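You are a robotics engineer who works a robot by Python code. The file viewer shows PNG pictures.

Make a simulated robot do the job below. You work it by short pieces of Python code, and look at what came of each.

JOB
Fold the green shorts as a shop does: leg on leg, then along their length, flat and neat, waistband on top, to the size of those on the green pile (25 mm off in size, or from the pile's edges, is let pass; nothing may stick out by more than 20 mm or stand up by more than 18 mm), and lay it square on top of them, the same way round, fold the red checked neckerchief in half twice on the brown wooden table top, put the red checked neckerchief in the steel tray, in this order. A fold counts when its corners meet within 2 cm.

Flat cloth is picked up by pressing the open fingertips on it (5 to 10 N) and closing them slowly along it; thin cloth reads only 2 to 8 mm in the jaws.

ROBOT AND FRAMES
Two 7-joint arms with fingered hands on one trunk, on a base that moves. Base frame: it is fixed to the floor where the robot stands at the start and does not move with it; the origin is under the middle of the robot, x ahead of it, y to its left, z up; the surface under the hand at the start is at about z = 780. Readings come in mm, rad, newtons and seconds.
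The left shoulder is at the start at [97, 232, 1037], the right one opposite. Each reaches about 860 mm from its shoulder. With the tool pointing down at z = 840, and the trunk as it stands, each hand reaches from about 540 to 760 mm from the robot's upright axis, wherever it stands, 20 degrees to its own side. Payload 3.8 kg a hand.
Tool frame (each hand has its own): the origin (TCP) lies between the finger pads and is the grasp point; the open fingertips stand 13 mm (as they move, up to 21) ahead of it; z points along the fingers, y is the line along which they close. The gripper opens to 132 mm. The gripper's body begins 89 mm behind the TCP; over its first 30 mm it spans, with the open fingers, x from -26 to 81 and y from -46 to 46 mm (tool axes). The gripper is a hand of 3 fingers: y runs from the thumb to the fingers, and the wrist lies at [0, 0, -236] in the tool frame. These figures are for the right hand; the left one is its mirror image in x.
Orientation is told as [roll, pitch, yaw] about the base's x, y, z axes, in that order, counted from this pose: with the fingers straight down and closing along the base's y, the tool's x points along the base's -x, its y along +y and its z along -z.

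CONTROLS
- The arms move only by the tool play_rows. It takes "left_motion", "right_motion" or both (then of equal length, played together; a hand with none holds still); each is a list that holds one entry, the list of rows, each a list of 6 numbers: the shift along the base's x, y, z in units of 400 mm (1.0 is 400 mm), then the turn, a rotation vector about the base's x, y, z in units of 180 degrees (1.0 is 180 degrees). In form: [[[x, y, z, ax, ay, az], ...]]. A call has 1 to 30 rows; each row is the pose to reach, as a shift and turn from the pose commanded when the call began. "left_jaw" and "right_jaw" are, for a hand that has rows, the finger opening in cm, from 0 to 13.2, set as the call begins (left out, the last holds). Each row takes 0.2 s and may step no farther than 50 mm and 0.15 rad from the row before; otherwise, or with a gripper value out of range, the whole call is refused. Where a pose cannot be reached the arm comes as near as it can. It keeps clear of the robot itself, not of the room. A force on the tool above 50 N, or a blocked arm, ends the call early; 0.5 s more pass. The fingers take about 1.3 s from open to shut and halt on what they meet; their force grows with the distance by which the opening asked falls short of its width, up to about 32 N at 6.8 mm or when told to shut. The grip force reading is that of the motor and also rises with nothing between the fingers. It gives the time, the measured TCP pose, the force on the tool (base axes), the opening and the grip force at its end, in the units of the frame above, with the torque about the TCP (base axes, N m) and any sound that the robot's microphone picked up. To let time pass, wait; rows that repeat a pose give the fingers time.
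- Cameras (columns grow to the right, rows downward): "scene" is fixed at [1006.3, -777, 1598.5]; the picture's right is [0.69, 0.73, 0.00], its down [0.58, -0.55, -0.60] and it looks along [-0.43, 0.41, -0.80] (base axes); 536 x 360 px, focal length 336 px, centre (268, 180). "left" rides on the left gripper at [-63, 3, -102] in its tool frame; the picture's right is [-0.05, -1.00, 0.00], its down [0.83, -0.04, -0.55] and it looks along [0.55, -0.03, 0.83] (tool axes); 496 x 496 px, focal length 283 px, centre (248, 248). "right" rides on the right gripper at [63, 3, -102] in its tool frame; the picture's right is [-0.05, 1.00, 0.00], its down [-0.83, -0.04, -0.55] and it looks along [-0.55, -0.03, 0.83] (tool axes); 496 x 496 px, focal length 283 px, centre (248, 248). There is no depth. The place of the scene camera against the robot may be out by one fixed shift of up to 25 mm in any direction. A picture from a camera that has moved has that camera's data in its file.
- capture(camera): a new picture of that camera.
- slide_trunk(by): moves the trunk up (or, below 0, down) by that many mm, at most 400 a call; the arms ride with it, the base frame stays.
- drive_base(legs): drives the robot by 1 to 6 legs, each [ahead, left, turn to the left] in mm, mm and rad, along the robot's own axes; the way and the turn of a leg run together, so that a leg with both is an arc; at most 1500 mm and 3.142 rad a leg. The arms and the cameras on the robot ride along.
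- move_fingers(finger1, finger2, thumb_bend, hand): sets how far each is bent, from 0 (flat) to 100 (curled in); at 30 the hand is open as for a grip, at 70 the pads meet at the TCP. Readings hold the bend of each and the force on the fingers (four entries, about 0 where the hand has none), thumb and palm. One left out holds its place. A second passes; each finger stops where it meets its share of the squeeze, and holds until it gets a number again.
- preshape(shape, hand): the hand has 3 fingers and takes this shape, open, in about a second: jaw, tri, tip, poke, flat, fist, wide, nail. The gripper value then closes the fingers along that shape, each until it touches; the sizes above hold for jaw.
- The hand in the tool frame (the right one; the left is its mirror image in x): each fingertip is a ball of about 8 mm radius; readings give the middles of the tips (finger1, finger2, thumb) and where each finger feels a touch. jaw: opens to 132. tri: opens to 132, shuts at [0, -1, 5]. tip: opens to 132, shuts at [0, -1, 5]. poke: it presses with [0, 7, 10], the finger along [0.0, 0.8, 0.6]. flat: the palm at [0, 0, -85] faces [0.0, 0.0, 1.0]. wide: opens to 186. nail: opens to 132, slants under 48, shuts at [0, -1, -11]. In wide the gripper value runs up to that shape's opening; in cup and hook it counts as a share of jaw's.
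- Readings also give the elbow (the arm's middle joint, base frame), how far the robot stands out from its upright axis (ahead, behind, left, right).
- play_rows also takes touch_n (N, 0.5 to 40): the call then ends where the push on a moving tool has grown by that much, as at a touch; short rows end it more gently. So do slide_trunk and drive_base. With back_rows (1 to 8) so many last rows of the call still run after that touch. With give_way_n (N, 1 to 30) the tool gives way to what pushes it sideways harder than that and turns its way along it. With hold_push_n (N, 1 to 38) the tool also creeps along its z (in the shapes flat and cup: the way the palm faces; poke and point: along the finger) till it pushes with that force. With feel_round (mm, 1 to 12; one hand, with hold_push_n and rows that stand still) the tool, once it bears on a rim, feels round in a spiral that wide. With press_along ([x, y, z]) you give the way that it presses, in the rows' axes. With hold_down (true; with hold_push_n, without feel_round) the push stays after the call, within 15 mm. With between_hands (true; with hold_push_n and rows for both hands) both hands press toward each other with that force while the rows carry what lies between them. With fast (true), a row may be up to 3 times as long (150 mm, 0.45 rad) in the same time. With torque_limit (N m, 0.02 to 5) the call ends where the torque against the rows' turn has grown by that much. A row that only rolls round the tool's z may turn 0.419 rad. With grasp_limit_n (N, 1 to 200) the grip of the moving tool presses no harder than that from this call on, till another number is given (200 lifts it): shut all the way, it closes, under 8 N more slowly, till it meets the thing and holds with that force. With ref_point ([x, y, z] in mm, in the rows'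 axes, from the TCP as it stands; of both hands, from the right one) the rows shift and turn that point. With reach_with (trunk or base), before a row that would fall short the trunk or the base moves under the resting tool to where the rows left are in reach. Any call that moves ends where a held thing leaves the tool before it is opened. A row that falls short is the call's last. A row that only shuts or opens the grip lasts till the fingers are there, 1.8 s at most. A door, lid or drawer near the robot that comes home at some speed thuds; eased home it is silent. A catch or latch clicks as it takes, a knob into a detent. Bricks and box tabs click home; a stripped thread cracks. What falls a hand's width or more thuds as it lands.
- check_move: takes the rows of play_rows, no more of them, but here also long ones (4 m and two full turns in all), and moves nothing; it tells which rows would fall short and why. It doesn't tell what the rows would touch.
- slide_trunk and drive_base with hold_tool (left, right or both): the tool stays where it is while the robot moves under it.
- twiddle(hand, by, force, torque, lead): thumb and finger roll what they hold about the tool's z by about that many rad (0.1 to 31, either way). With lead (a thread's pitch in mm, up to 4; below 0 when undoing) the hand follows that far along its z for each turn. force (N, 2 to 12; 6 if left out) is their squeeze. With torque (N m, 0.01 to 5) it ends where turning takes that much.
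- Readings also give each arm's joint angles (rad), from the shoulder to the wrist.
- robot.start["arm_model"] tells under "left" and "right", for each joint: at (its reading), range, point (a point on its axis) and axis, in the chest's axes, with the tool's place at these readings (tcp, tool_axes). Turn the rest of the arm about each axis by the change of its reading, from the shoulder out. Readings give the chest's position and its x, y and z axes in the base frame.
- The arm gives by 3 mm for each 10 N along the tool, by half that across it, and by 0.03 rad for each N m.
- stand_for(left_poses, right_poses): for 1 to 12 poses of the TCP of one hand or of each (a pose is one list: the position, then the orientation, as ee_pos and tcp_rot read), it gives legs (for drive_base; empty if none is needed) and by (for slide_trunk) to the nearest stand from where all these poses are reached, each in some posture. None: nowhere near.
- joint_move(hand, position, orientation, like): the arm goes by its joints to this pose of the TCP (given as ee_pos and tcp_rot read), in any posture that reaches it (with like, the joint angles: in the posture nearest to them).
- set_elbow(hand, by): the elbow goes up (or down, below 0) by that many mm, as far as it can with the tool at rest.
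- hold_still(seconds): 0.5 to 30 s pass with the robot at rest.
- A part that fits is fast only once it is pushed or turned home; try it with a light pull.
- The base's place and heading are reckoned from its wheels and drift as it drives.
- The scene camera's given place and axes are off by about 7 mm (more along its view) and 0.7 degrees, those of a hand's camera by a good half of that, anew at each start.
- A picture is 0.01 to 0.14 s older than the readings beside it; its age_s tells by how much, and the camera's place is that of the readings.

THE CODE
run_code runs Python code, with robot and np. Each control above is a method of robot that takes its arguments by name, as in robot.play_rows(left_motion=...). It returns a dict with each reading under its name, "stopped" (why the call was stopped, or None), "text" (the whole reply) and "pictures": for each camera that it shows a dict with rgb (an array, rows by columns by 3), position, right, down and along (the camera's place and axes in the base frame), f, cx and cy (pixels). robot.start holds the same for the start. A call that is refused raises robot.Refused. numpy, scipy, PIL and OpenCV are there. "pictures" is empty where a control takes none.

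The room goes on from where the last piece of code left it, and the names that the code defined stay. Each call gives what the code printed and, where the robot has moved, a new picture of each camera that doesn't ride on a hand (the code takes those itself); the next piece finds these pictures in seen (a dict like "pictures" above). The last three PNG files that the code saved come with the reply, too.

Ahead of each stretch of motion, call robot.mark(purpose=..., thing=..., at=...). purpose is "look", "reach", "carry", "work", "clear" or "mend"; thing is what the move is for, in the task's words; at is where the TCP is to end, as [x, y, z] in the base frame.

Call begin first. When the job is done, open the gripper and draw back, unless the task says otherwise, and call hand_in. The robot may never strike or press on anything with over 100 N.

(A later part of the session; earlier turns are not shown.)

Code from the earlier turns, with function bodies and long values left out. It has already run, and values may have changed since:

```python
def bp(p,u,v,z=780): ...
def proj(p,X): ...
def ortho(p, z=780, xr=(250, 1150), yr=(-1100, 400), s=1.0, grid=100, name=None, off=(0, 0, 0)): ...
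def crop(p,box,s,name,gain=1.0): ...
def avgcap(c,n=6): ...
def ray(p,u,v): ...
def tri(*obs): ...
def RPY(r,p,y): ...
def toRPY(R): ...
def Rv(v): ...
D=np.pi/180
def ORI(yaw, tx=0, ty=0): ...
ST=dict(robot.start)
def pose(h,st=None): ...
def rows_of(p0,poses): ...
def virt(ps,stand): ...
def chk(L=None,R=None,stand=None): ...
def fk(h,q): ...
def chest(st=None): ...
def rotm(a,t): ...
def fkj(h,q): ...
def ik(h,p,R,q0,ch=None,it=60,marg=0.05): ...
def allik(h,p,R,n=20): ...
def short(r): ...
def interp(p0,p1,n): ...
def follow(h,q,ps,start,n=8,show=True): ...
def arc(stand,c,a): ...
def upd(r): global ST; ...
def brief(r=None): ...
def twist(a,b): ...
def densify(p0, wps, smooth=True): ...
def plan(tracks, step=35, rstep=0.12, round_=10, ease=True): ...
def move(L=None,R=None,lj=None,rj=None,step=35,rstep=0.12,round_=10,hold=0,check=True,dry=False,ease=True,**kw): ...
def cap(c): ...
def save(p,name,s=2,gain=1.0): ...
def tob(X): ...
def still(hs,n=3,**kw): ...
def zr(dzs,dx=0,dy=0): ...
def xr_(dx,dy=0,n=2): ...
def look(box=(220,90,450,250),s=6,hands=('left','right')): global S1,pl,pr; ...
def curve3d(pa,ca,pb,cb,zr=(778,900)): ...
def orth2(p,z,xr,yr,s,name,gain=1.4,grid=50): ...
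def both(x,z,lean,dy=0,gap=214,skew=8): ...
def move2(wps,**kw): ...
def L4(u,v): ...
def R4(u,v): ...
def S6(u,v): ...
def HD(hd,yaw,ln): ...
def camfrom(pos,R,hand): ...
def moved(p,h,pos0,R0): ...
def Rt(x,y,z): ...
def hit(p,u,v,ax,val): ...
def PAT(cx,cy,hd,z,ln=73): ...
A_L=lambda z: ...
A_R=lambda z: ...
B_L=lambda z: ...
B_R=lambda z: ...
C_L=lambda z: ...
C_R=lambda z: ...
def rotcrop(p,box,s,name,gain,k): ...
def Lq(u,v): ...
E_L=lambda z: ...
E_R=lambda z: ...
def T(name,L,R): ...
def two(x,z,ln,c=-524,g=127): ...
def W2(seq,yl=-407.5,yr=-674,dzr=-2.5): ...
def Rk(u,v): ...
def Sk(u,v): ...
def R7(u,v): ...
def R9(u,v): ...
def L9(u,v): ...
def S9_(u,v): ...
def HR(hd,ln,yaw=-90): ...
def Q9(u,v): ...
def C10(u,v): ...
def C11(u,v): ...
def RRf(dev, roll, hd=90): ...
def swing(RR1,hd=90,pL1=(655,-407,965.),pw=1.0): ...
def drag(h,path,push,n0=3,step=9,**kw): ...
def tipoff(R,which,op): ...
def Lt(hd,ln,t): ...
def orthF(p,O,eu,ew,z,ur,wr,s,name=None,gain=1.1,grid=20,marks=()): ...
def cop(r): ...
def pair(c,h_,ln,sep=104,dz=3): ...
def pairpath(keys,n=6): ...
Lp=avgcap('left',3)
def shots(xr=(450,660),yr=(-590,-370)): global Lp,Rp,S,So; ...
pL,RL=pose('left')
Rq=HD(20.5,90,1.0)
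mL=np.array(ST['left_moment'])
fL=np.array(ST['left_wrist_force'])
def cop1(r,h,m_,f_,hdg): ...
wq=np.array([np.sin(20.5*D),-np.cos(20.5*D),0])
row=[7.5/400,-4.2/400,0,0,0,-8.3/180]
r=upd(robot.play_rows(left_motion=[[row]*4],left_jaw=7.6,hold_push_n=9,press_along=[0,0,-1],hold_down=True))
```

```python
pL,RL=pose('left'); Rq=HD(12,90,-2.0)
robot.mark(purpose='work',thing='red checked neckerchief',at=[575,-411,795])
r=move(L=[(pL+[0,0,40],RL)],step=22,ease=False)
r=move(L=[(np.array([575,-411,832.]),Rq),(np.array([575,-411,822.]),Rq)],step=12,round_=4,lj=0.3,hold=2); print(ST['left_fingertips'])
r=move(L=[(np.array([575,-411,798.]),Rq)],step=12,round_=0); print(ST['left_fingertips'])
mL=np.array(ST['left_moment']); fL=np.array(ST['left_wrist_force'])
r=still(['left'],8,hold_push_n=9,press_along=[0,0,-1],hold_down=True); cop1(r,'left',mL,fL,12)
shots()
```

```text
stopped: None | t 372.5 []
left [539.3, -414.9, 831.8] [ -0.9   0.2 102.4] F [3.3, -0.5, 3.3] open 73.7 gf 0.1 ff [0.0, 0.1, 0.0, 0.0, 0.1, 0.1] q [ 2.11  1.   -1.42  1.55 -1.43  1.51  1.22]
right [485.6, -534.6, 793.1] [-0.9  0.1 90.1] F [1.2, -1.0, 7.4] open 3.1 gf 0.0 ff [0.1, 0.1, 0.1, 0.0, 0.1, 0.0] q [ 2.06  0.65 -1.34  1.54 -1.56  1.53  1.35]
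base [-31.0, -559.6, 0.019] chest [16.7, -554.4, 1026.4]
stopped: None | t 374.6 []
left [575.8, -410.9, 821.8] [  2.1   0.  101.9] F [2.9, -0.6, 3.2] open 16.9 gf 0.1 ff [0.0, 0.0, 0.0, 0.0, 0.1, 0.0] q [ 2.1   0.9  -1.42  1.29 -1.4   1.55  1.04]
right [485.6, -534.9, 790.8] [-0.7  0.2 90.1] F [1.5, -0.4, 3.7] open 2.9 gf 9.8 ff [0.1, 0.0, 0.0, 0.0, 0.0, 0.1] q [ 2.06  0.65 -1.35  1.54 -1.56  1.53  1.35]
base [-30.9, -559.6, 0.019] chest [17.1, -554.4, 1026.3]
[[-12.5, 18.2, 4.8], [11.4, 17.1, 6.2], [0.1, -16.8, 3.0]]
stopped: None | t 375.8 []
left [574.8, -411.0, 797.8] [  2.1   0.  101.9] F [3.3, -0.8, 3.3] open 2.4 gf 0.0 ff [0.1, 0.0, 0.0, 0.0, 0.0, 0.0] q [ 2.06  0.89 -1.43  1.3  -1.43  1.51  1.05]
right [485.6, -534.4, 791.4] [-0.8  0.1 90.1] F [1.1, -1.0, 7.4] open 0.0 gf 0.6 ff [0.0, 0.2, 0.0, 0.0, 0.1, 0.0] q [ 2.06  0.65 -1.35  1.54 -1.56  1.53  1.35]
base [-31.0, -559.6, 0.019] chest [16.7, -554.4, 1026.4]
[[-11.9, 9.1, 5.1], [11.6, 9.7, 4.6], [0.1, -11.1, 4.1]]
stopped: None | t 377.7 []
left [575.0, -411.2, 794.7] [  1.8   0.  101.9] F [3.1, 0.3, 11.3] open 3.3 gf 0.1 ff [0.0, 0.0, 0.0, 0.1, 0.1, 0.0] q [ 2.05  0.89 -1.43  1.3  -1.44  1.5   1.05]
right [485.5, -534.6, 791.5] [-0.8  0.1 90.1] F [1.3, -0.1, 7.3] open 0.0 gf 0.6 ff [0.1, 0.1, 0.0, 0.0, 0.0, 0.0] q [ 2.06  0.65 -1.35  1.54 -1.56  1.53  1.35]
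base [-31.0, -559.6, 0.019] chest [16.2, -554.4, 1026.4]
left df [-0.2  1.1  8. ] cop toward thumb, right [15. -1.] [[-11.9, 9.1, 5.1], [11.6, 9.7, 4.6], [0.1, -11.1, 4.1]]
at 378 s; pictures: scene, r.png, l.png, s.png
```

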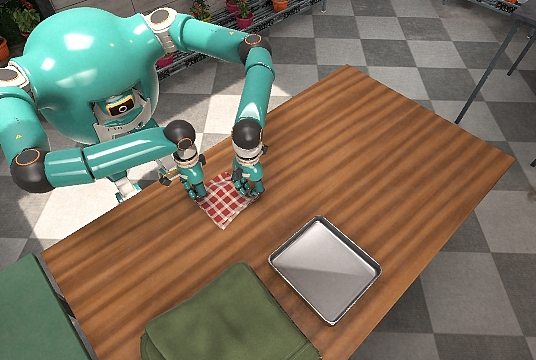

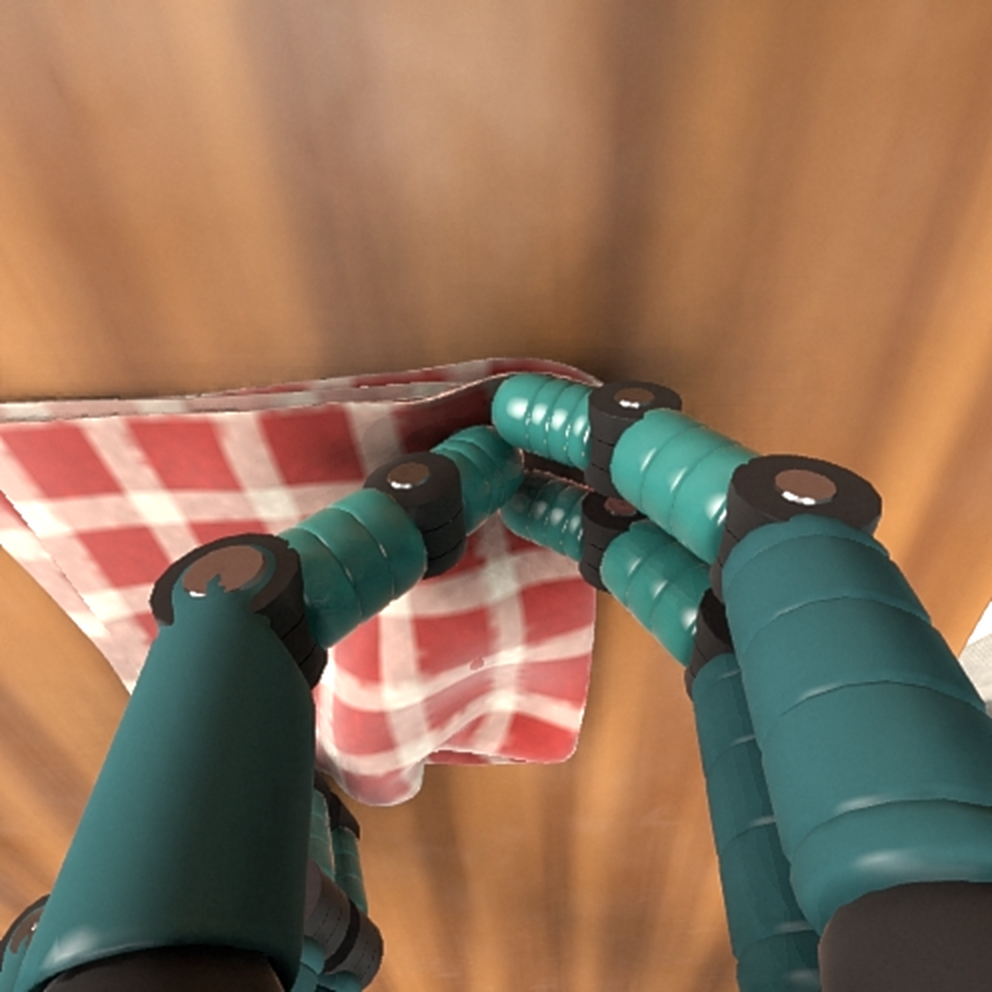

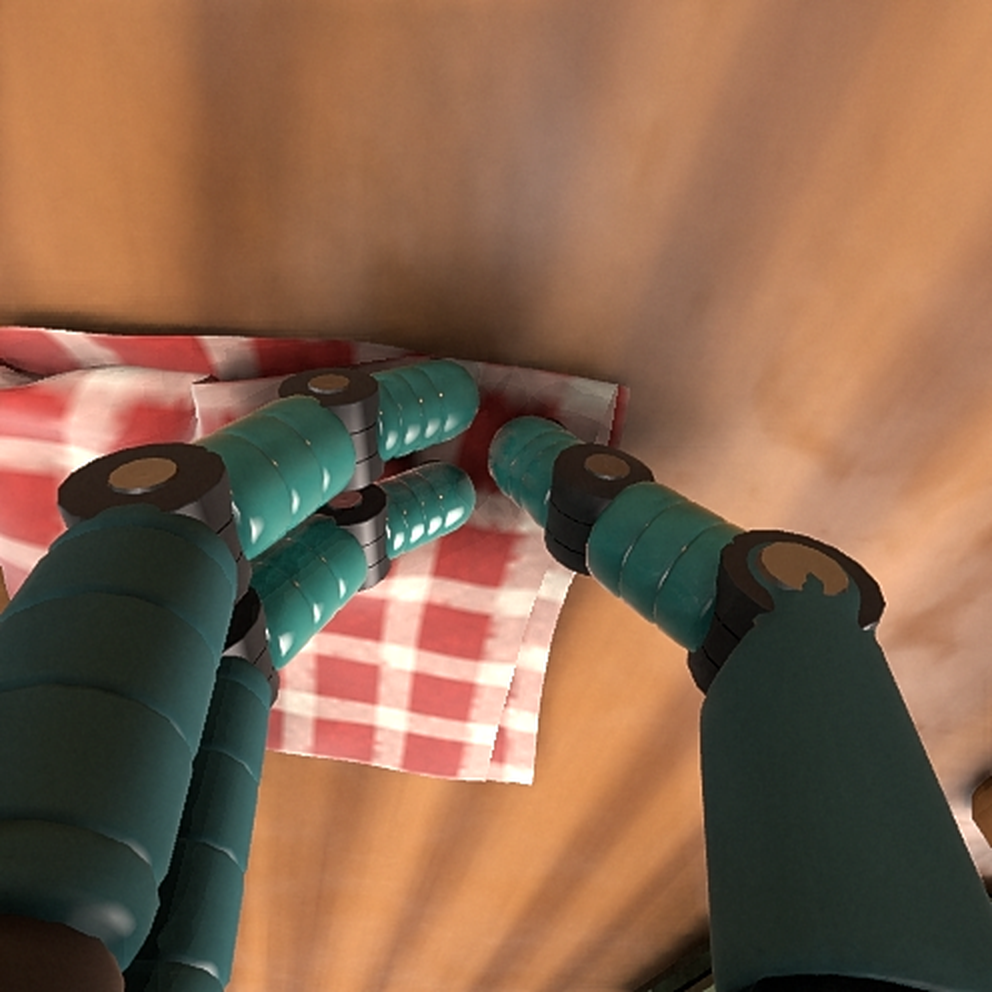

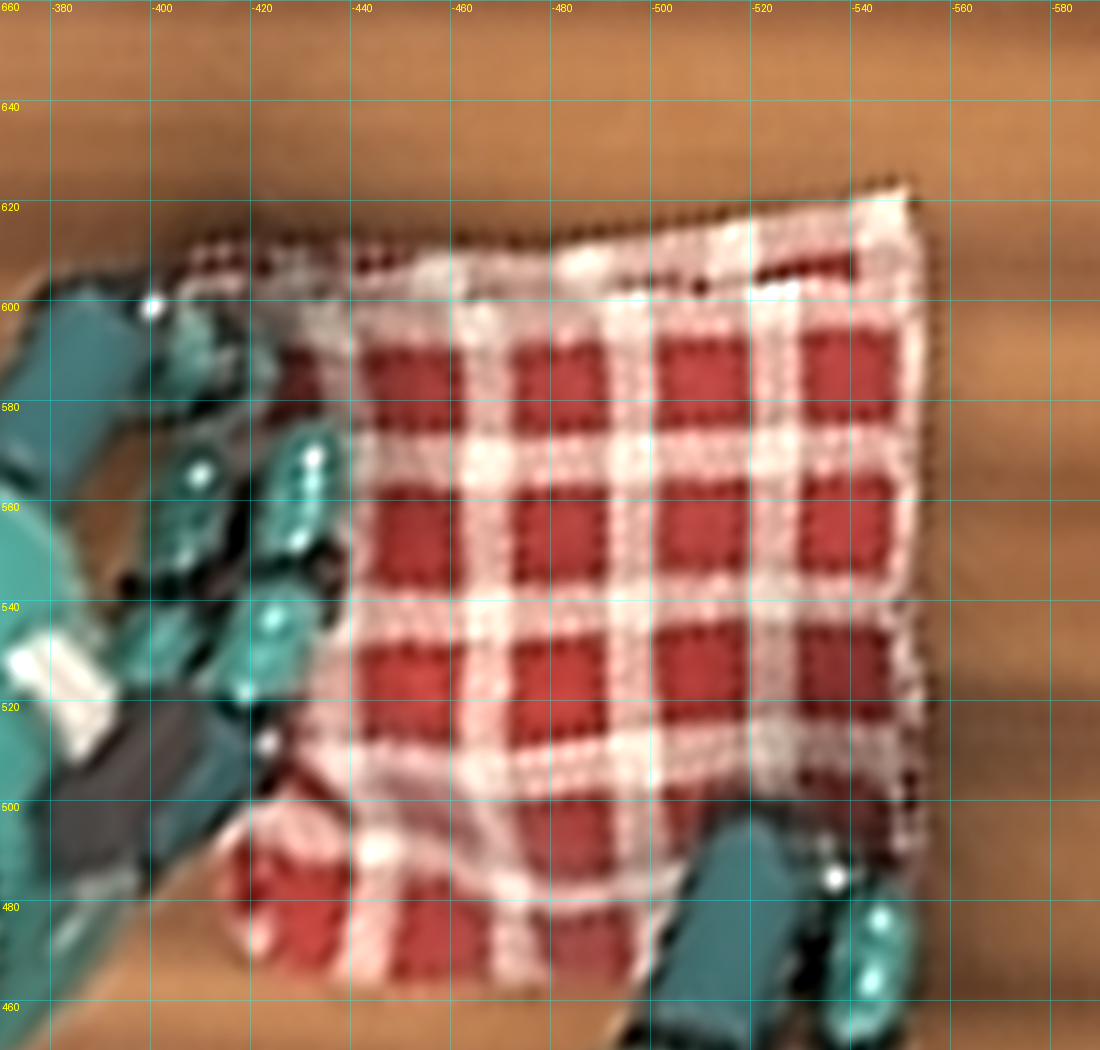

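```python
print(ST['right_fingertips'],ST['right_bend'],ST['right_moment'])
r=upd(robot.move_fingers(finger1=32,finger2=32,hand='left')); brief(r); cop1(r,'left',mL,fL,12)
S=avgcap('scene',3)
shots(); print(ST['right_fingertips'],ST['right_bend'],ST['right_moment'])
```

```text
[[11.9, 6.4, 4.3], [-11.9, 5.9, 5.2], [-0.1, -5.3, 1.6]] [71.0, 71.0, 72.0] [0.02, 0.34, 0.0]
stopped: None | t 379.1 []
left [575.8, -411.2, 796.0] [2.00e+00 1.00e-01 1.02e+02] F [5.6, -0.3, 11.7] open 30.1 gf 0.0 ff [0.0, 0.0, 0.1, 0.0, 0.0, 0.0] q [ 2.05  0.89 -1.43  1.29 -1.43  1.5   1.04]
right [485.6, -534.7, 791.4] [-0.8  0.1 90.1] F [1.1, -0.2, 7.8] open 0.0 gf 0.6 ff [0.0, 0.0, 0.1, 0.0, 0.0, 0.1] q [ 2.06  0.65 -1.35  1.54 -1.56  1.53  1.35]
base [-31.0, -559.6, 0.019] chest [16.4, -554.5, 1026.4]
left df [2.3 0.5 8.4] cop toward thumb, right [-25.  -2.] [[-12.4, 32.1, 9.6], [11.5, 30.6, 8.0], [0.1, -10.5, 5.7]]
[[11.9, 6.4, 4.3], [-11.9, 5.9, 5.2], [-0.1, -5.3, 1.6]] [71.0, 71.0, 72.0] [0.04, 0.34, -0.01]
at 380 s; pictures: scene, r.png, l.png, s.png
```

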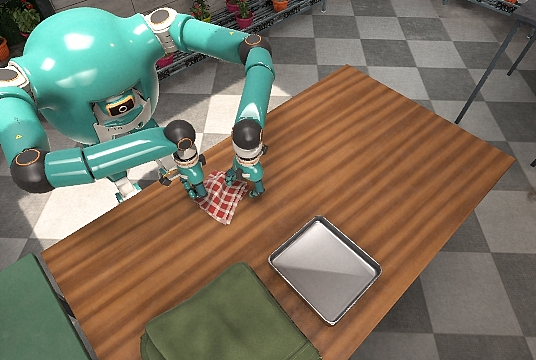

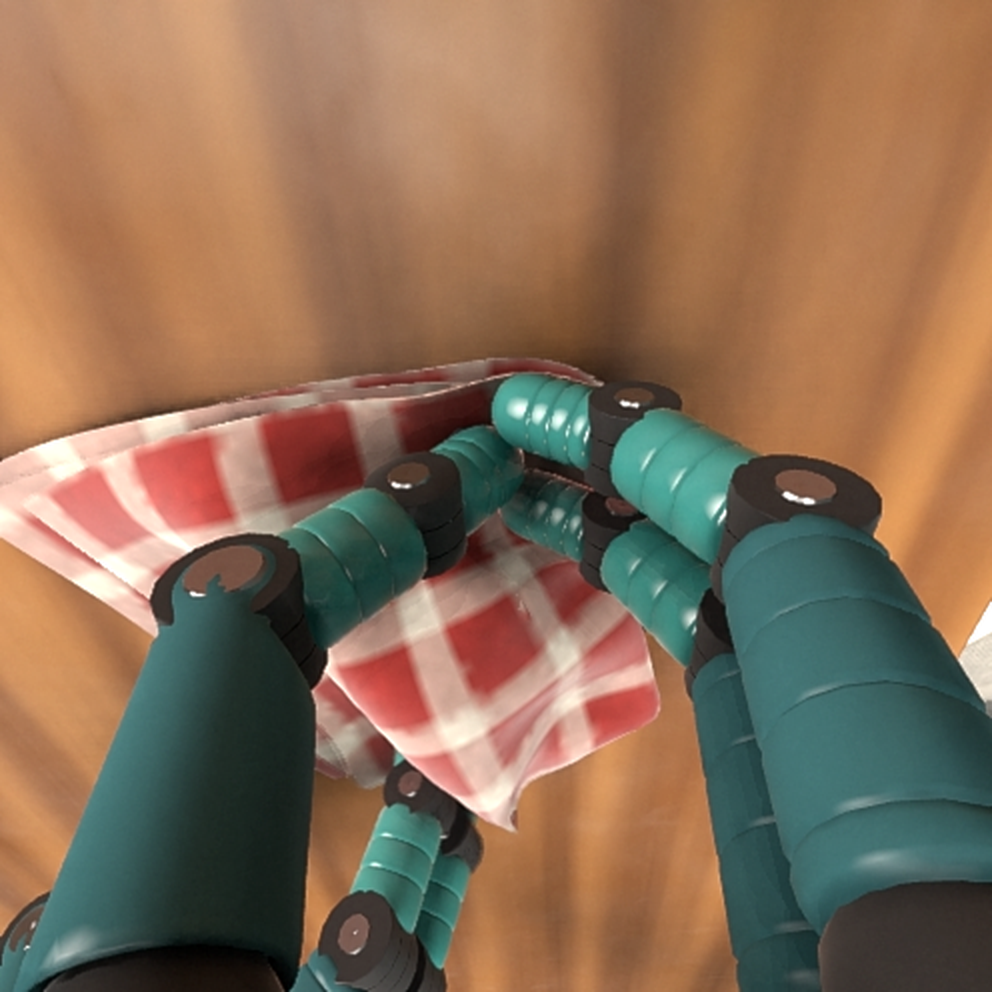

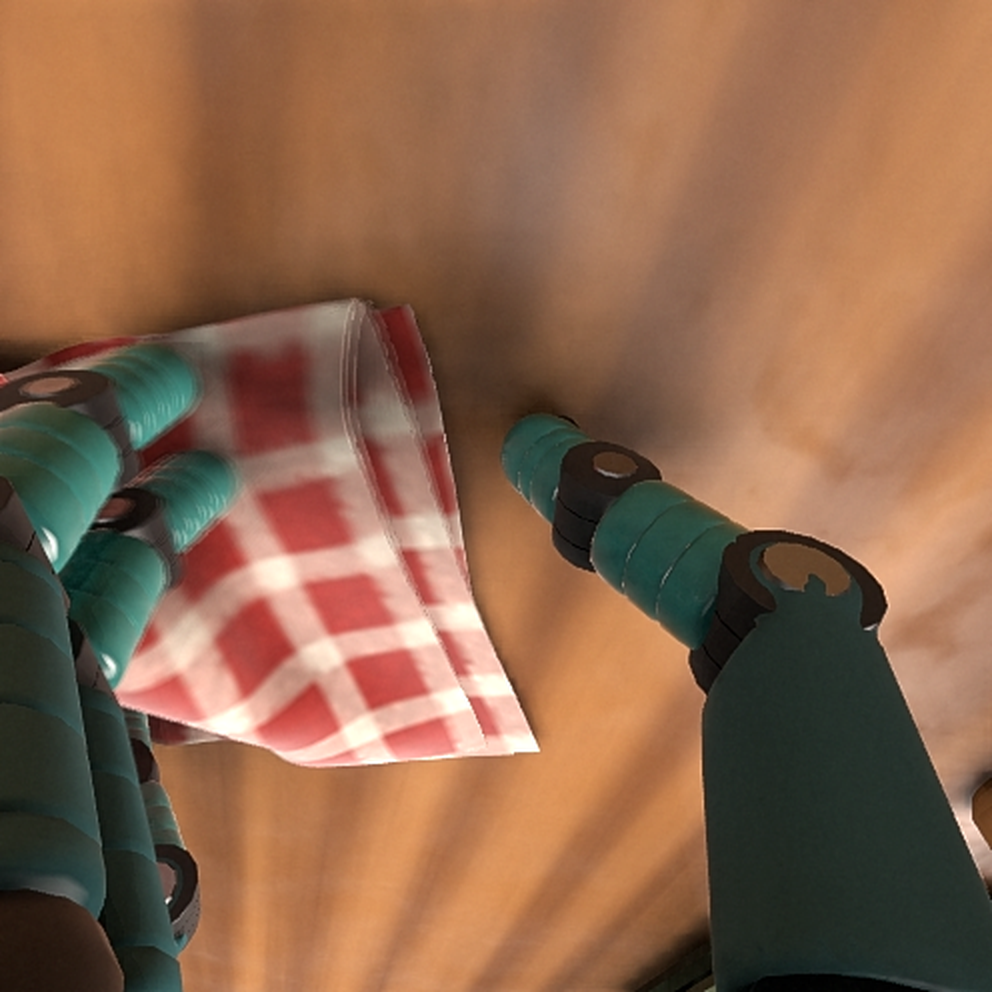

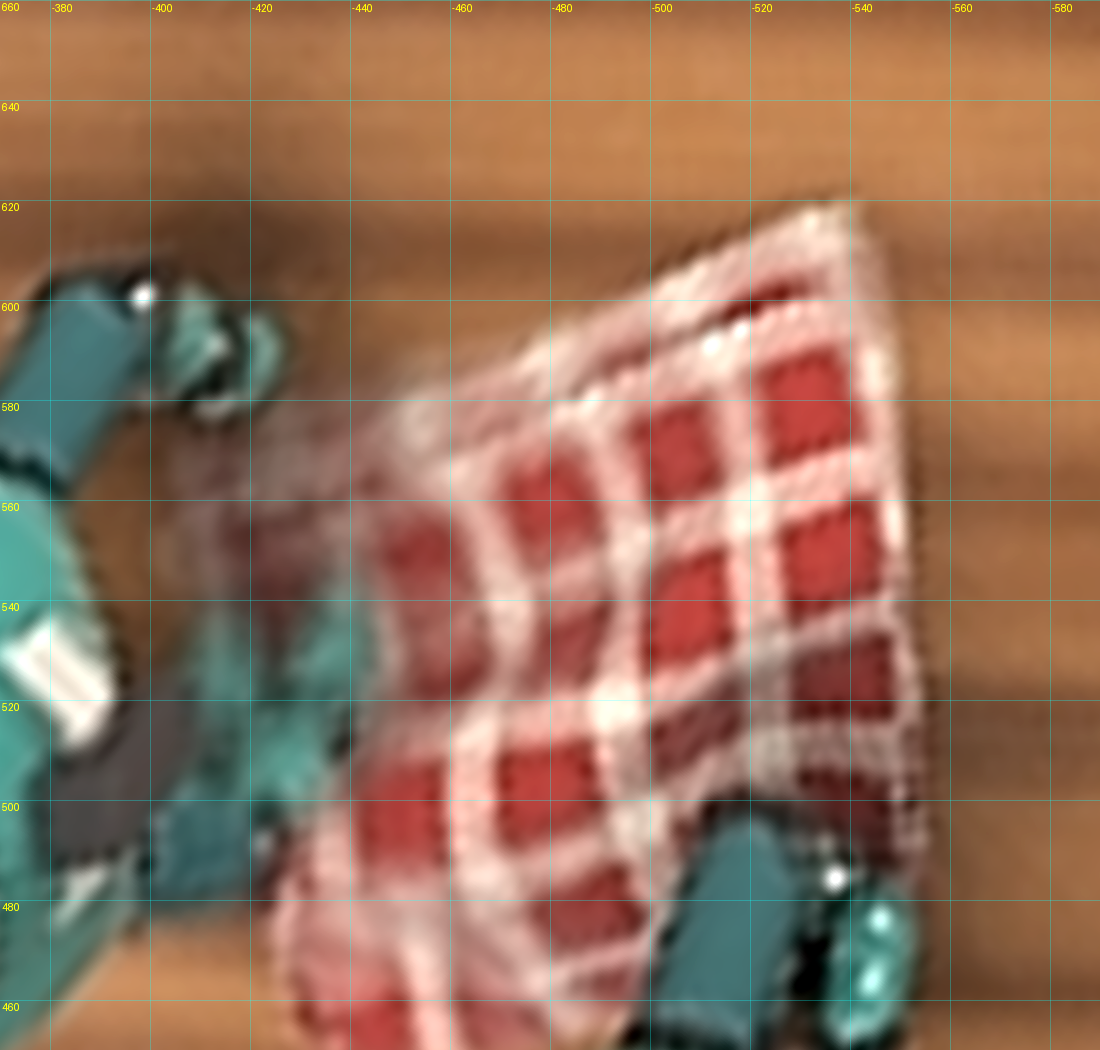

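```python
r=still(['left','right'],1); cop1(r,'left',mL,fL,12); print(r['left_bend'],r.get('left_touch'))
shots(xr=(410,650),yr=(-590,-370))
```

```text
stopped: None | t 381.2 []
left [575.6, -411.1, 794.2] [  1.7   0.  101.9] F [4.7, -0.2, 8.8] open 69.1 gf 2.5 ff [0.0, 0.1, 0.0, 0.0, 5.6, 0.1] q [ 2.05  0.89 -1.43  1.3  -1.44  1.5   1.05]
right [485.6, -534.7, 791.4] [-0.8  0.1 90.1] F [0.8, -0.3, 7.6] open 0.0 gf 0.9 ff [0.0, 0.0, 0.0, 0.0, 0.0, 0.0] q [ 2.06  0.65 -1.35  1.54 -1.56  1.53  1.35]
base [-31.0, -559.6, 0.019] chest [16.4, -554.5, 1026.4]
left df [1.4 0.6 5.5] cop toward thumb, right [25.  5.] [[-11.4, 70.3, 4.5], [12.1, 70.8, 5.2], [1.0, -11.9, 4.5]]
[32.0, 32.0, 69.0] [None, None, [-1.3, -13.3, 15.8]]
at 381 s; pictures: scene, r.png, l.png, s.png
```

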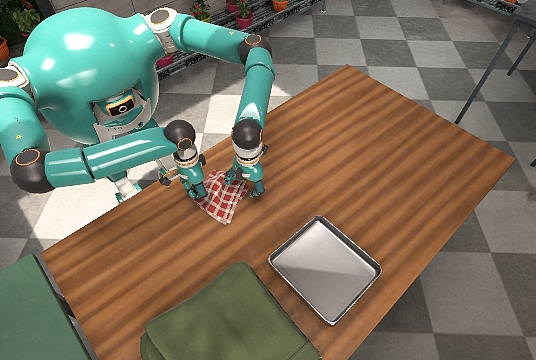

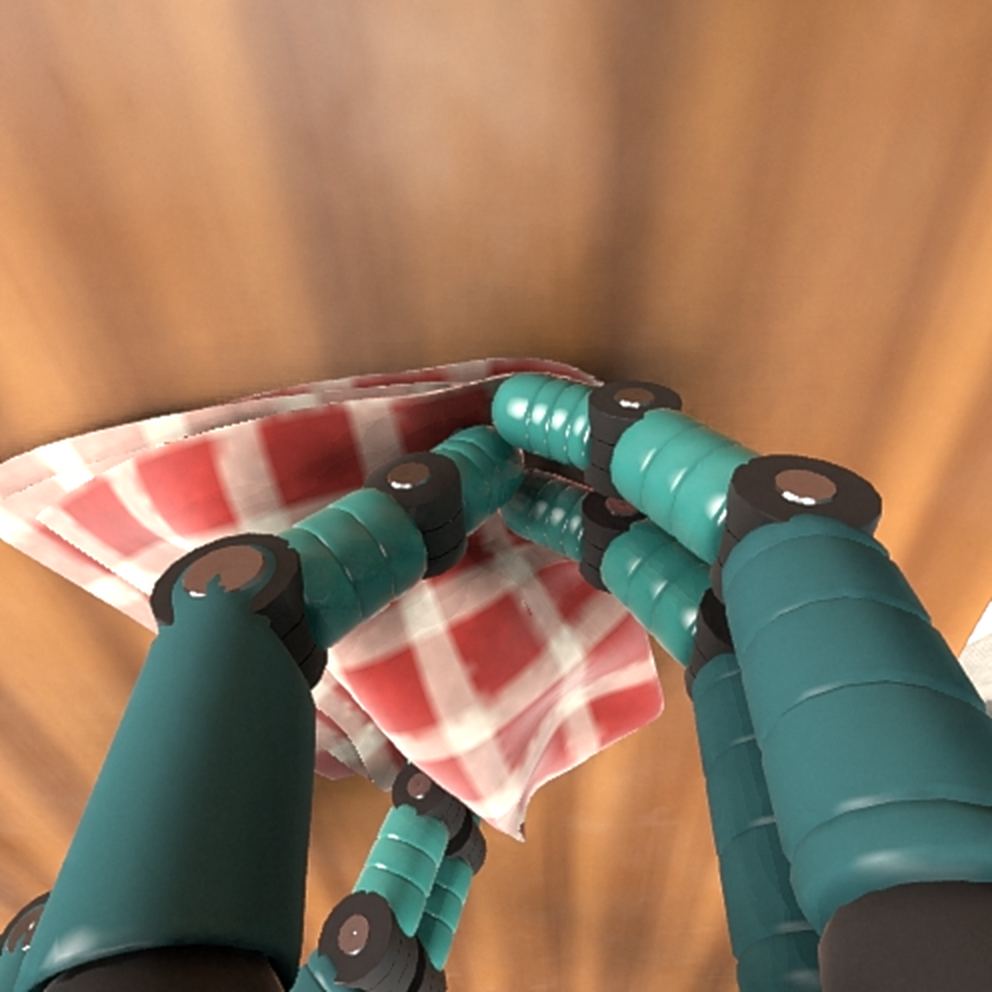

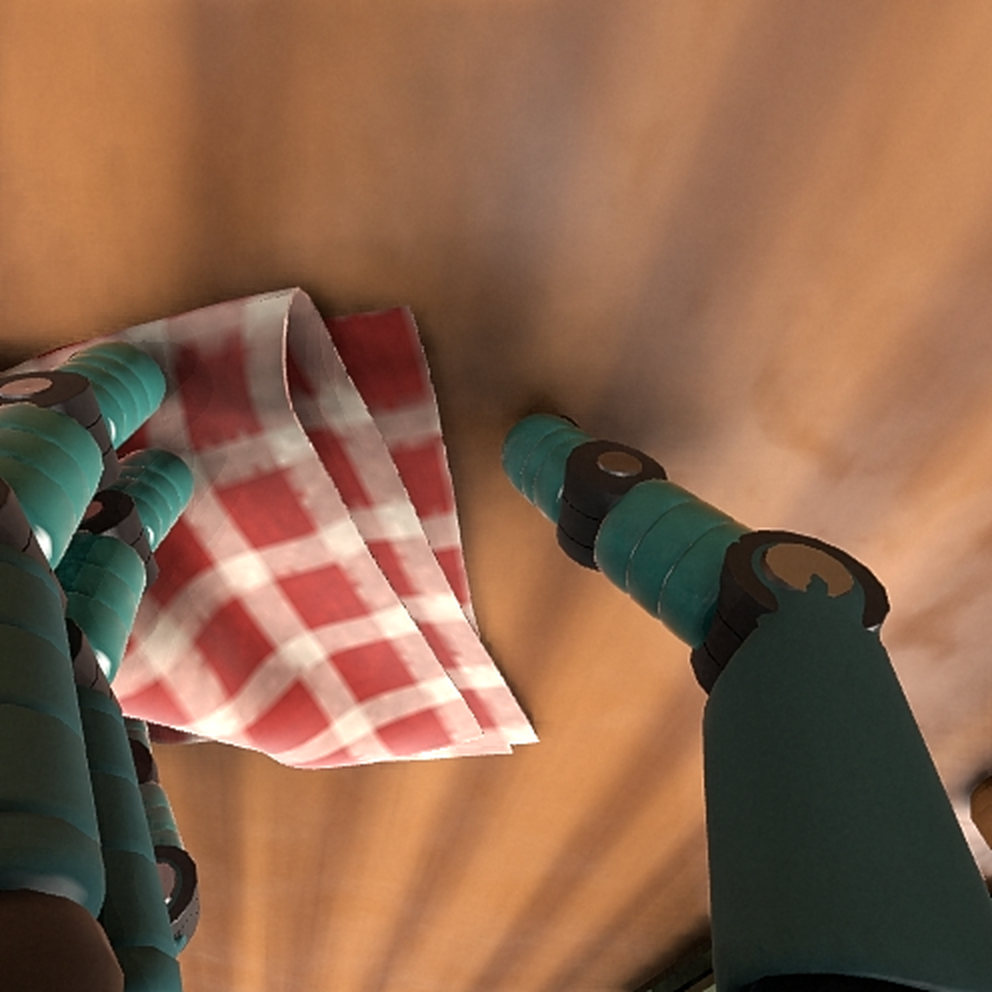

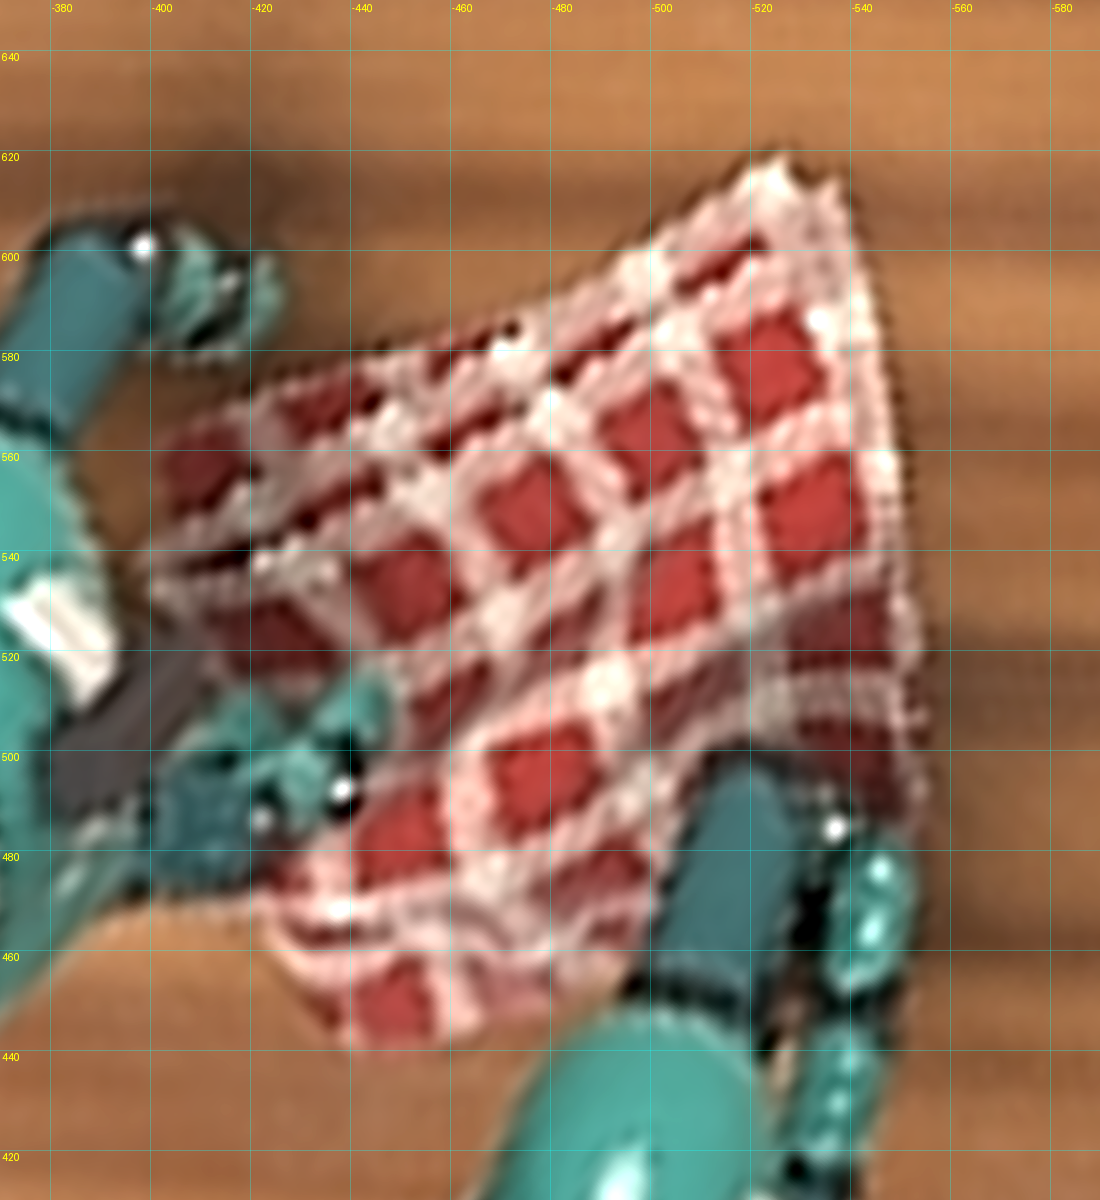

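```python
robot.mark(purpose='mend',thing='red checked neckerchief',at=[595,-407,795])
uq=np.array([np.cos(12*D),np.sin(12*D),0]); wq=np.array([uq[1],-uq[0],0])
ax=list(wq*0.7/180)
rows=[[0,0,0]+ax]*2+[list(uq*s/400)+ax for s in (5,11,17,21,21)]
r=upd(robot.play_rows(left_motion=[rows],right_motion=[[[0]*6]*len(rows)],hold_push_n=5,press_along=[0,0,-1],hold_down=True)); brief(r); cop1(r,'left',mL,fL,12)
shots(xr=(410,650),yr=(-590,-370))
```

```text
stopped: None | t 383.1 []
left [595.3, -406.3, 794.2] [  1.4   0.  101.9] F [2.6, -0.2, 5.4] open 68.0 gf 1.0 ff [0.1, 0.0, 0.0, 0.1, 2.1, 0.0] q [ 2.05  0.85 -1.43  1.19 -1.44  1.5   0.98]
right [484.8, -534.9, 791.8] [-0.8  0.1 90.1] F [1.1, -0.5, 5.4] open 0.0 gf 0.3 ff [0.0, 0.1, 0.0, 0.0, 0.0, 0.0] q [ 2.06  0.65 -1.35  1.54 -1.56  1.53  1.35]
base [-31.0, -559.6, 0.019] chest [16.7, -554.4, 1026.4]
left df [-0.7  0.6  2.1] cop toward thumb, right [10. -3.] [[-11.4, 70.3, 4.5], [12.1, 70.8, 5.2], [0.0, -11.3, 5.4]]
at 383 s; pictures: scene, r.png, l.png, s.png
```

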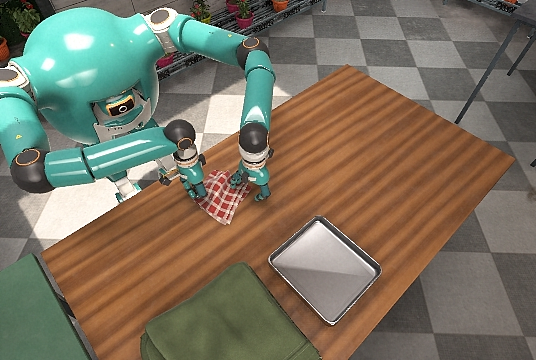

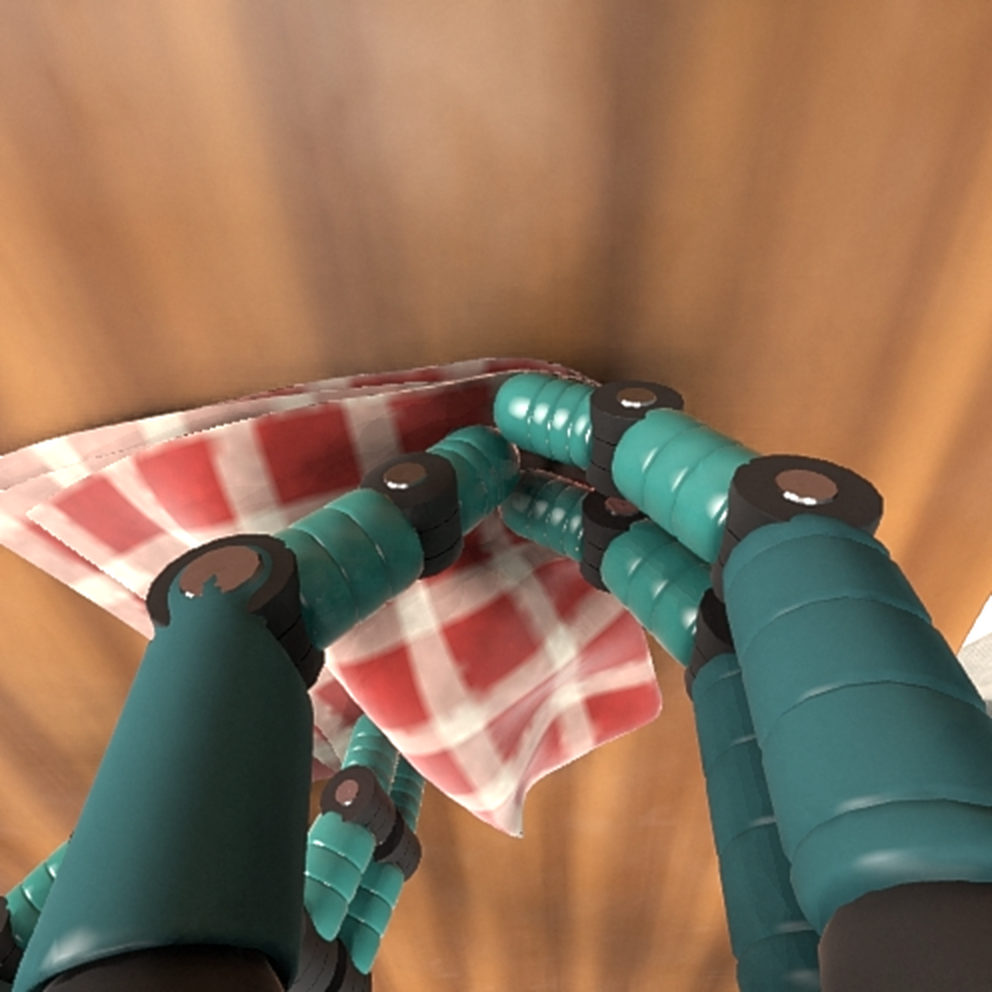

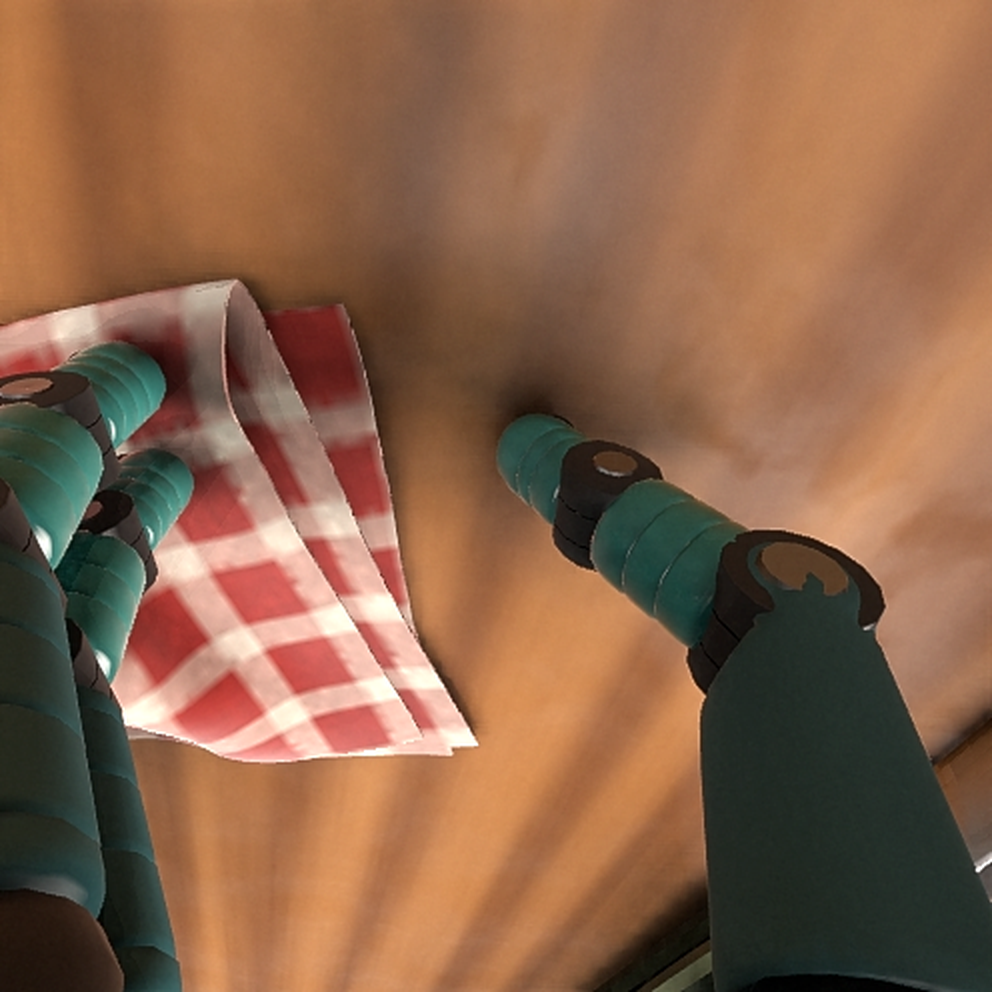

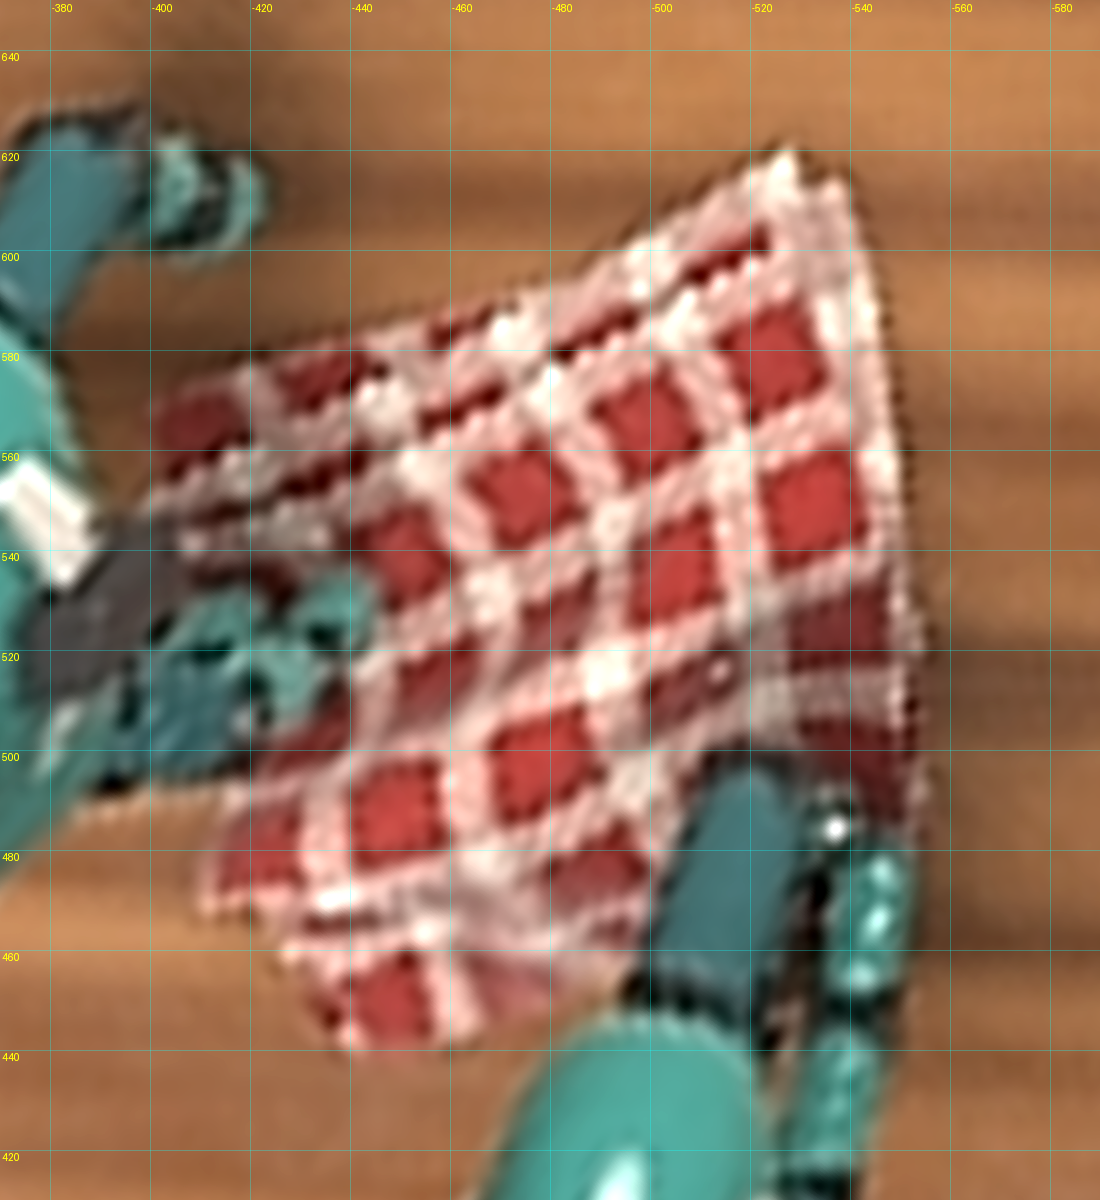

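```python
print(bp(Lp,345/2,305/2,786),bp(Lp,238/2,280/2,788))
ax=list(wq*2.6/180); dz=np.array([0,0,1.6])
dq=np.array([36,-2,0.])
rows=[list(dz/400)+ax]*3
r=upd(robot.play_rows(left_motion=[rows],right_motion=[[[0]*6]*len(rows)],hold_push_n=7,press_along=[0,0,-1],hold_down=True)); brief(r); cop1(r,'left',mL,fL,12)
rows=[[0]*6]*3+[list(dq*s/400)+[0,0,0] for s in (.15,.38,.62,.85,1,1)]
r=upd(robot.play_rows(left_motion=[rows],right_motion=[[[0]*6]*len(rows)],hold_push_n=7,press_along=[0,0,-1],hold_down=True)); brief(r); cop1(r,'left',mL,fL,12)
shots(xr=(410,650),yr=(-590,-370))
```

```text
[ 558.27986559 -382.1629022   786.        ] [ 538.92264602 -382.18364688  788.        ]
stopped: None | t 383.9 []
left [594.8, -406.6, 794.5] [ -0.8   0.  101.9] F [3.6, -0.5, 5.5] open 69.3 gf 0.0 ff [0.1, 0.1, 0.0, 0.0, 0.0, 0.1] q [ 2.06  0.87 -1.44  1.24 -1.47  1.48  1.02]
right [485.1, -535.1, 791.6] [-0.8  0.  90.1] F [0.6, 0.1, 7.3] open 0.0 gf 0.9 ff [0.0, 0.0, 0.0, 0.0, 0.0, 0.0] q [ 2.06  0.65 -1.34  1.54 -1.56  1.53  1.35]
base [-31.0, -559.6, 0.019] chest [16.5, -554.4, 1026.4]
left df [0.3 0.3 2.2] cop toward thumb, right [-78.  16.] [[-11.4, 70.3, 4.5], [12.1, 70.8, 5.2], [-0.2, -12.5, 5.3]]
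stopped: None | t 385.9 []
left [630.4, -408.3, 793.8] [ -0.8   0.  102. ] F [1.8, -0.7, 6.9] open 70.0 gf 0.5 ff [0.0, 0.0, 0.0, 0.0, 1.0, 0.1] q [ 2.07  0.76 -1.43  0.99 -1.47  1.49  0.88]
right [485.0, -535.2, 791.6] [-0.8  0.  90.1] F [0.9, 0.6, 7.3] open 0.0 gf 0.4 ff [0.0, 0.0, 0.0, 0.0, 0.0, 0.0] q [ 2.06  0.65 -1.34  1.54 -1.56  1.53  1.35]
base [-31.0, -559.6, 0.019] chest [16.2, -554.5, 1026.4]
left df [-1.5  0.1  3.6] cop toward thumb, right [-53.  -3.] [[-12.0, 71.5, 5.8], [12.2, 73.0, 4.9], [0.1, -12.3, 4.7]]
at 386 s; pictures: scene, r.png, l.png, s.png
```

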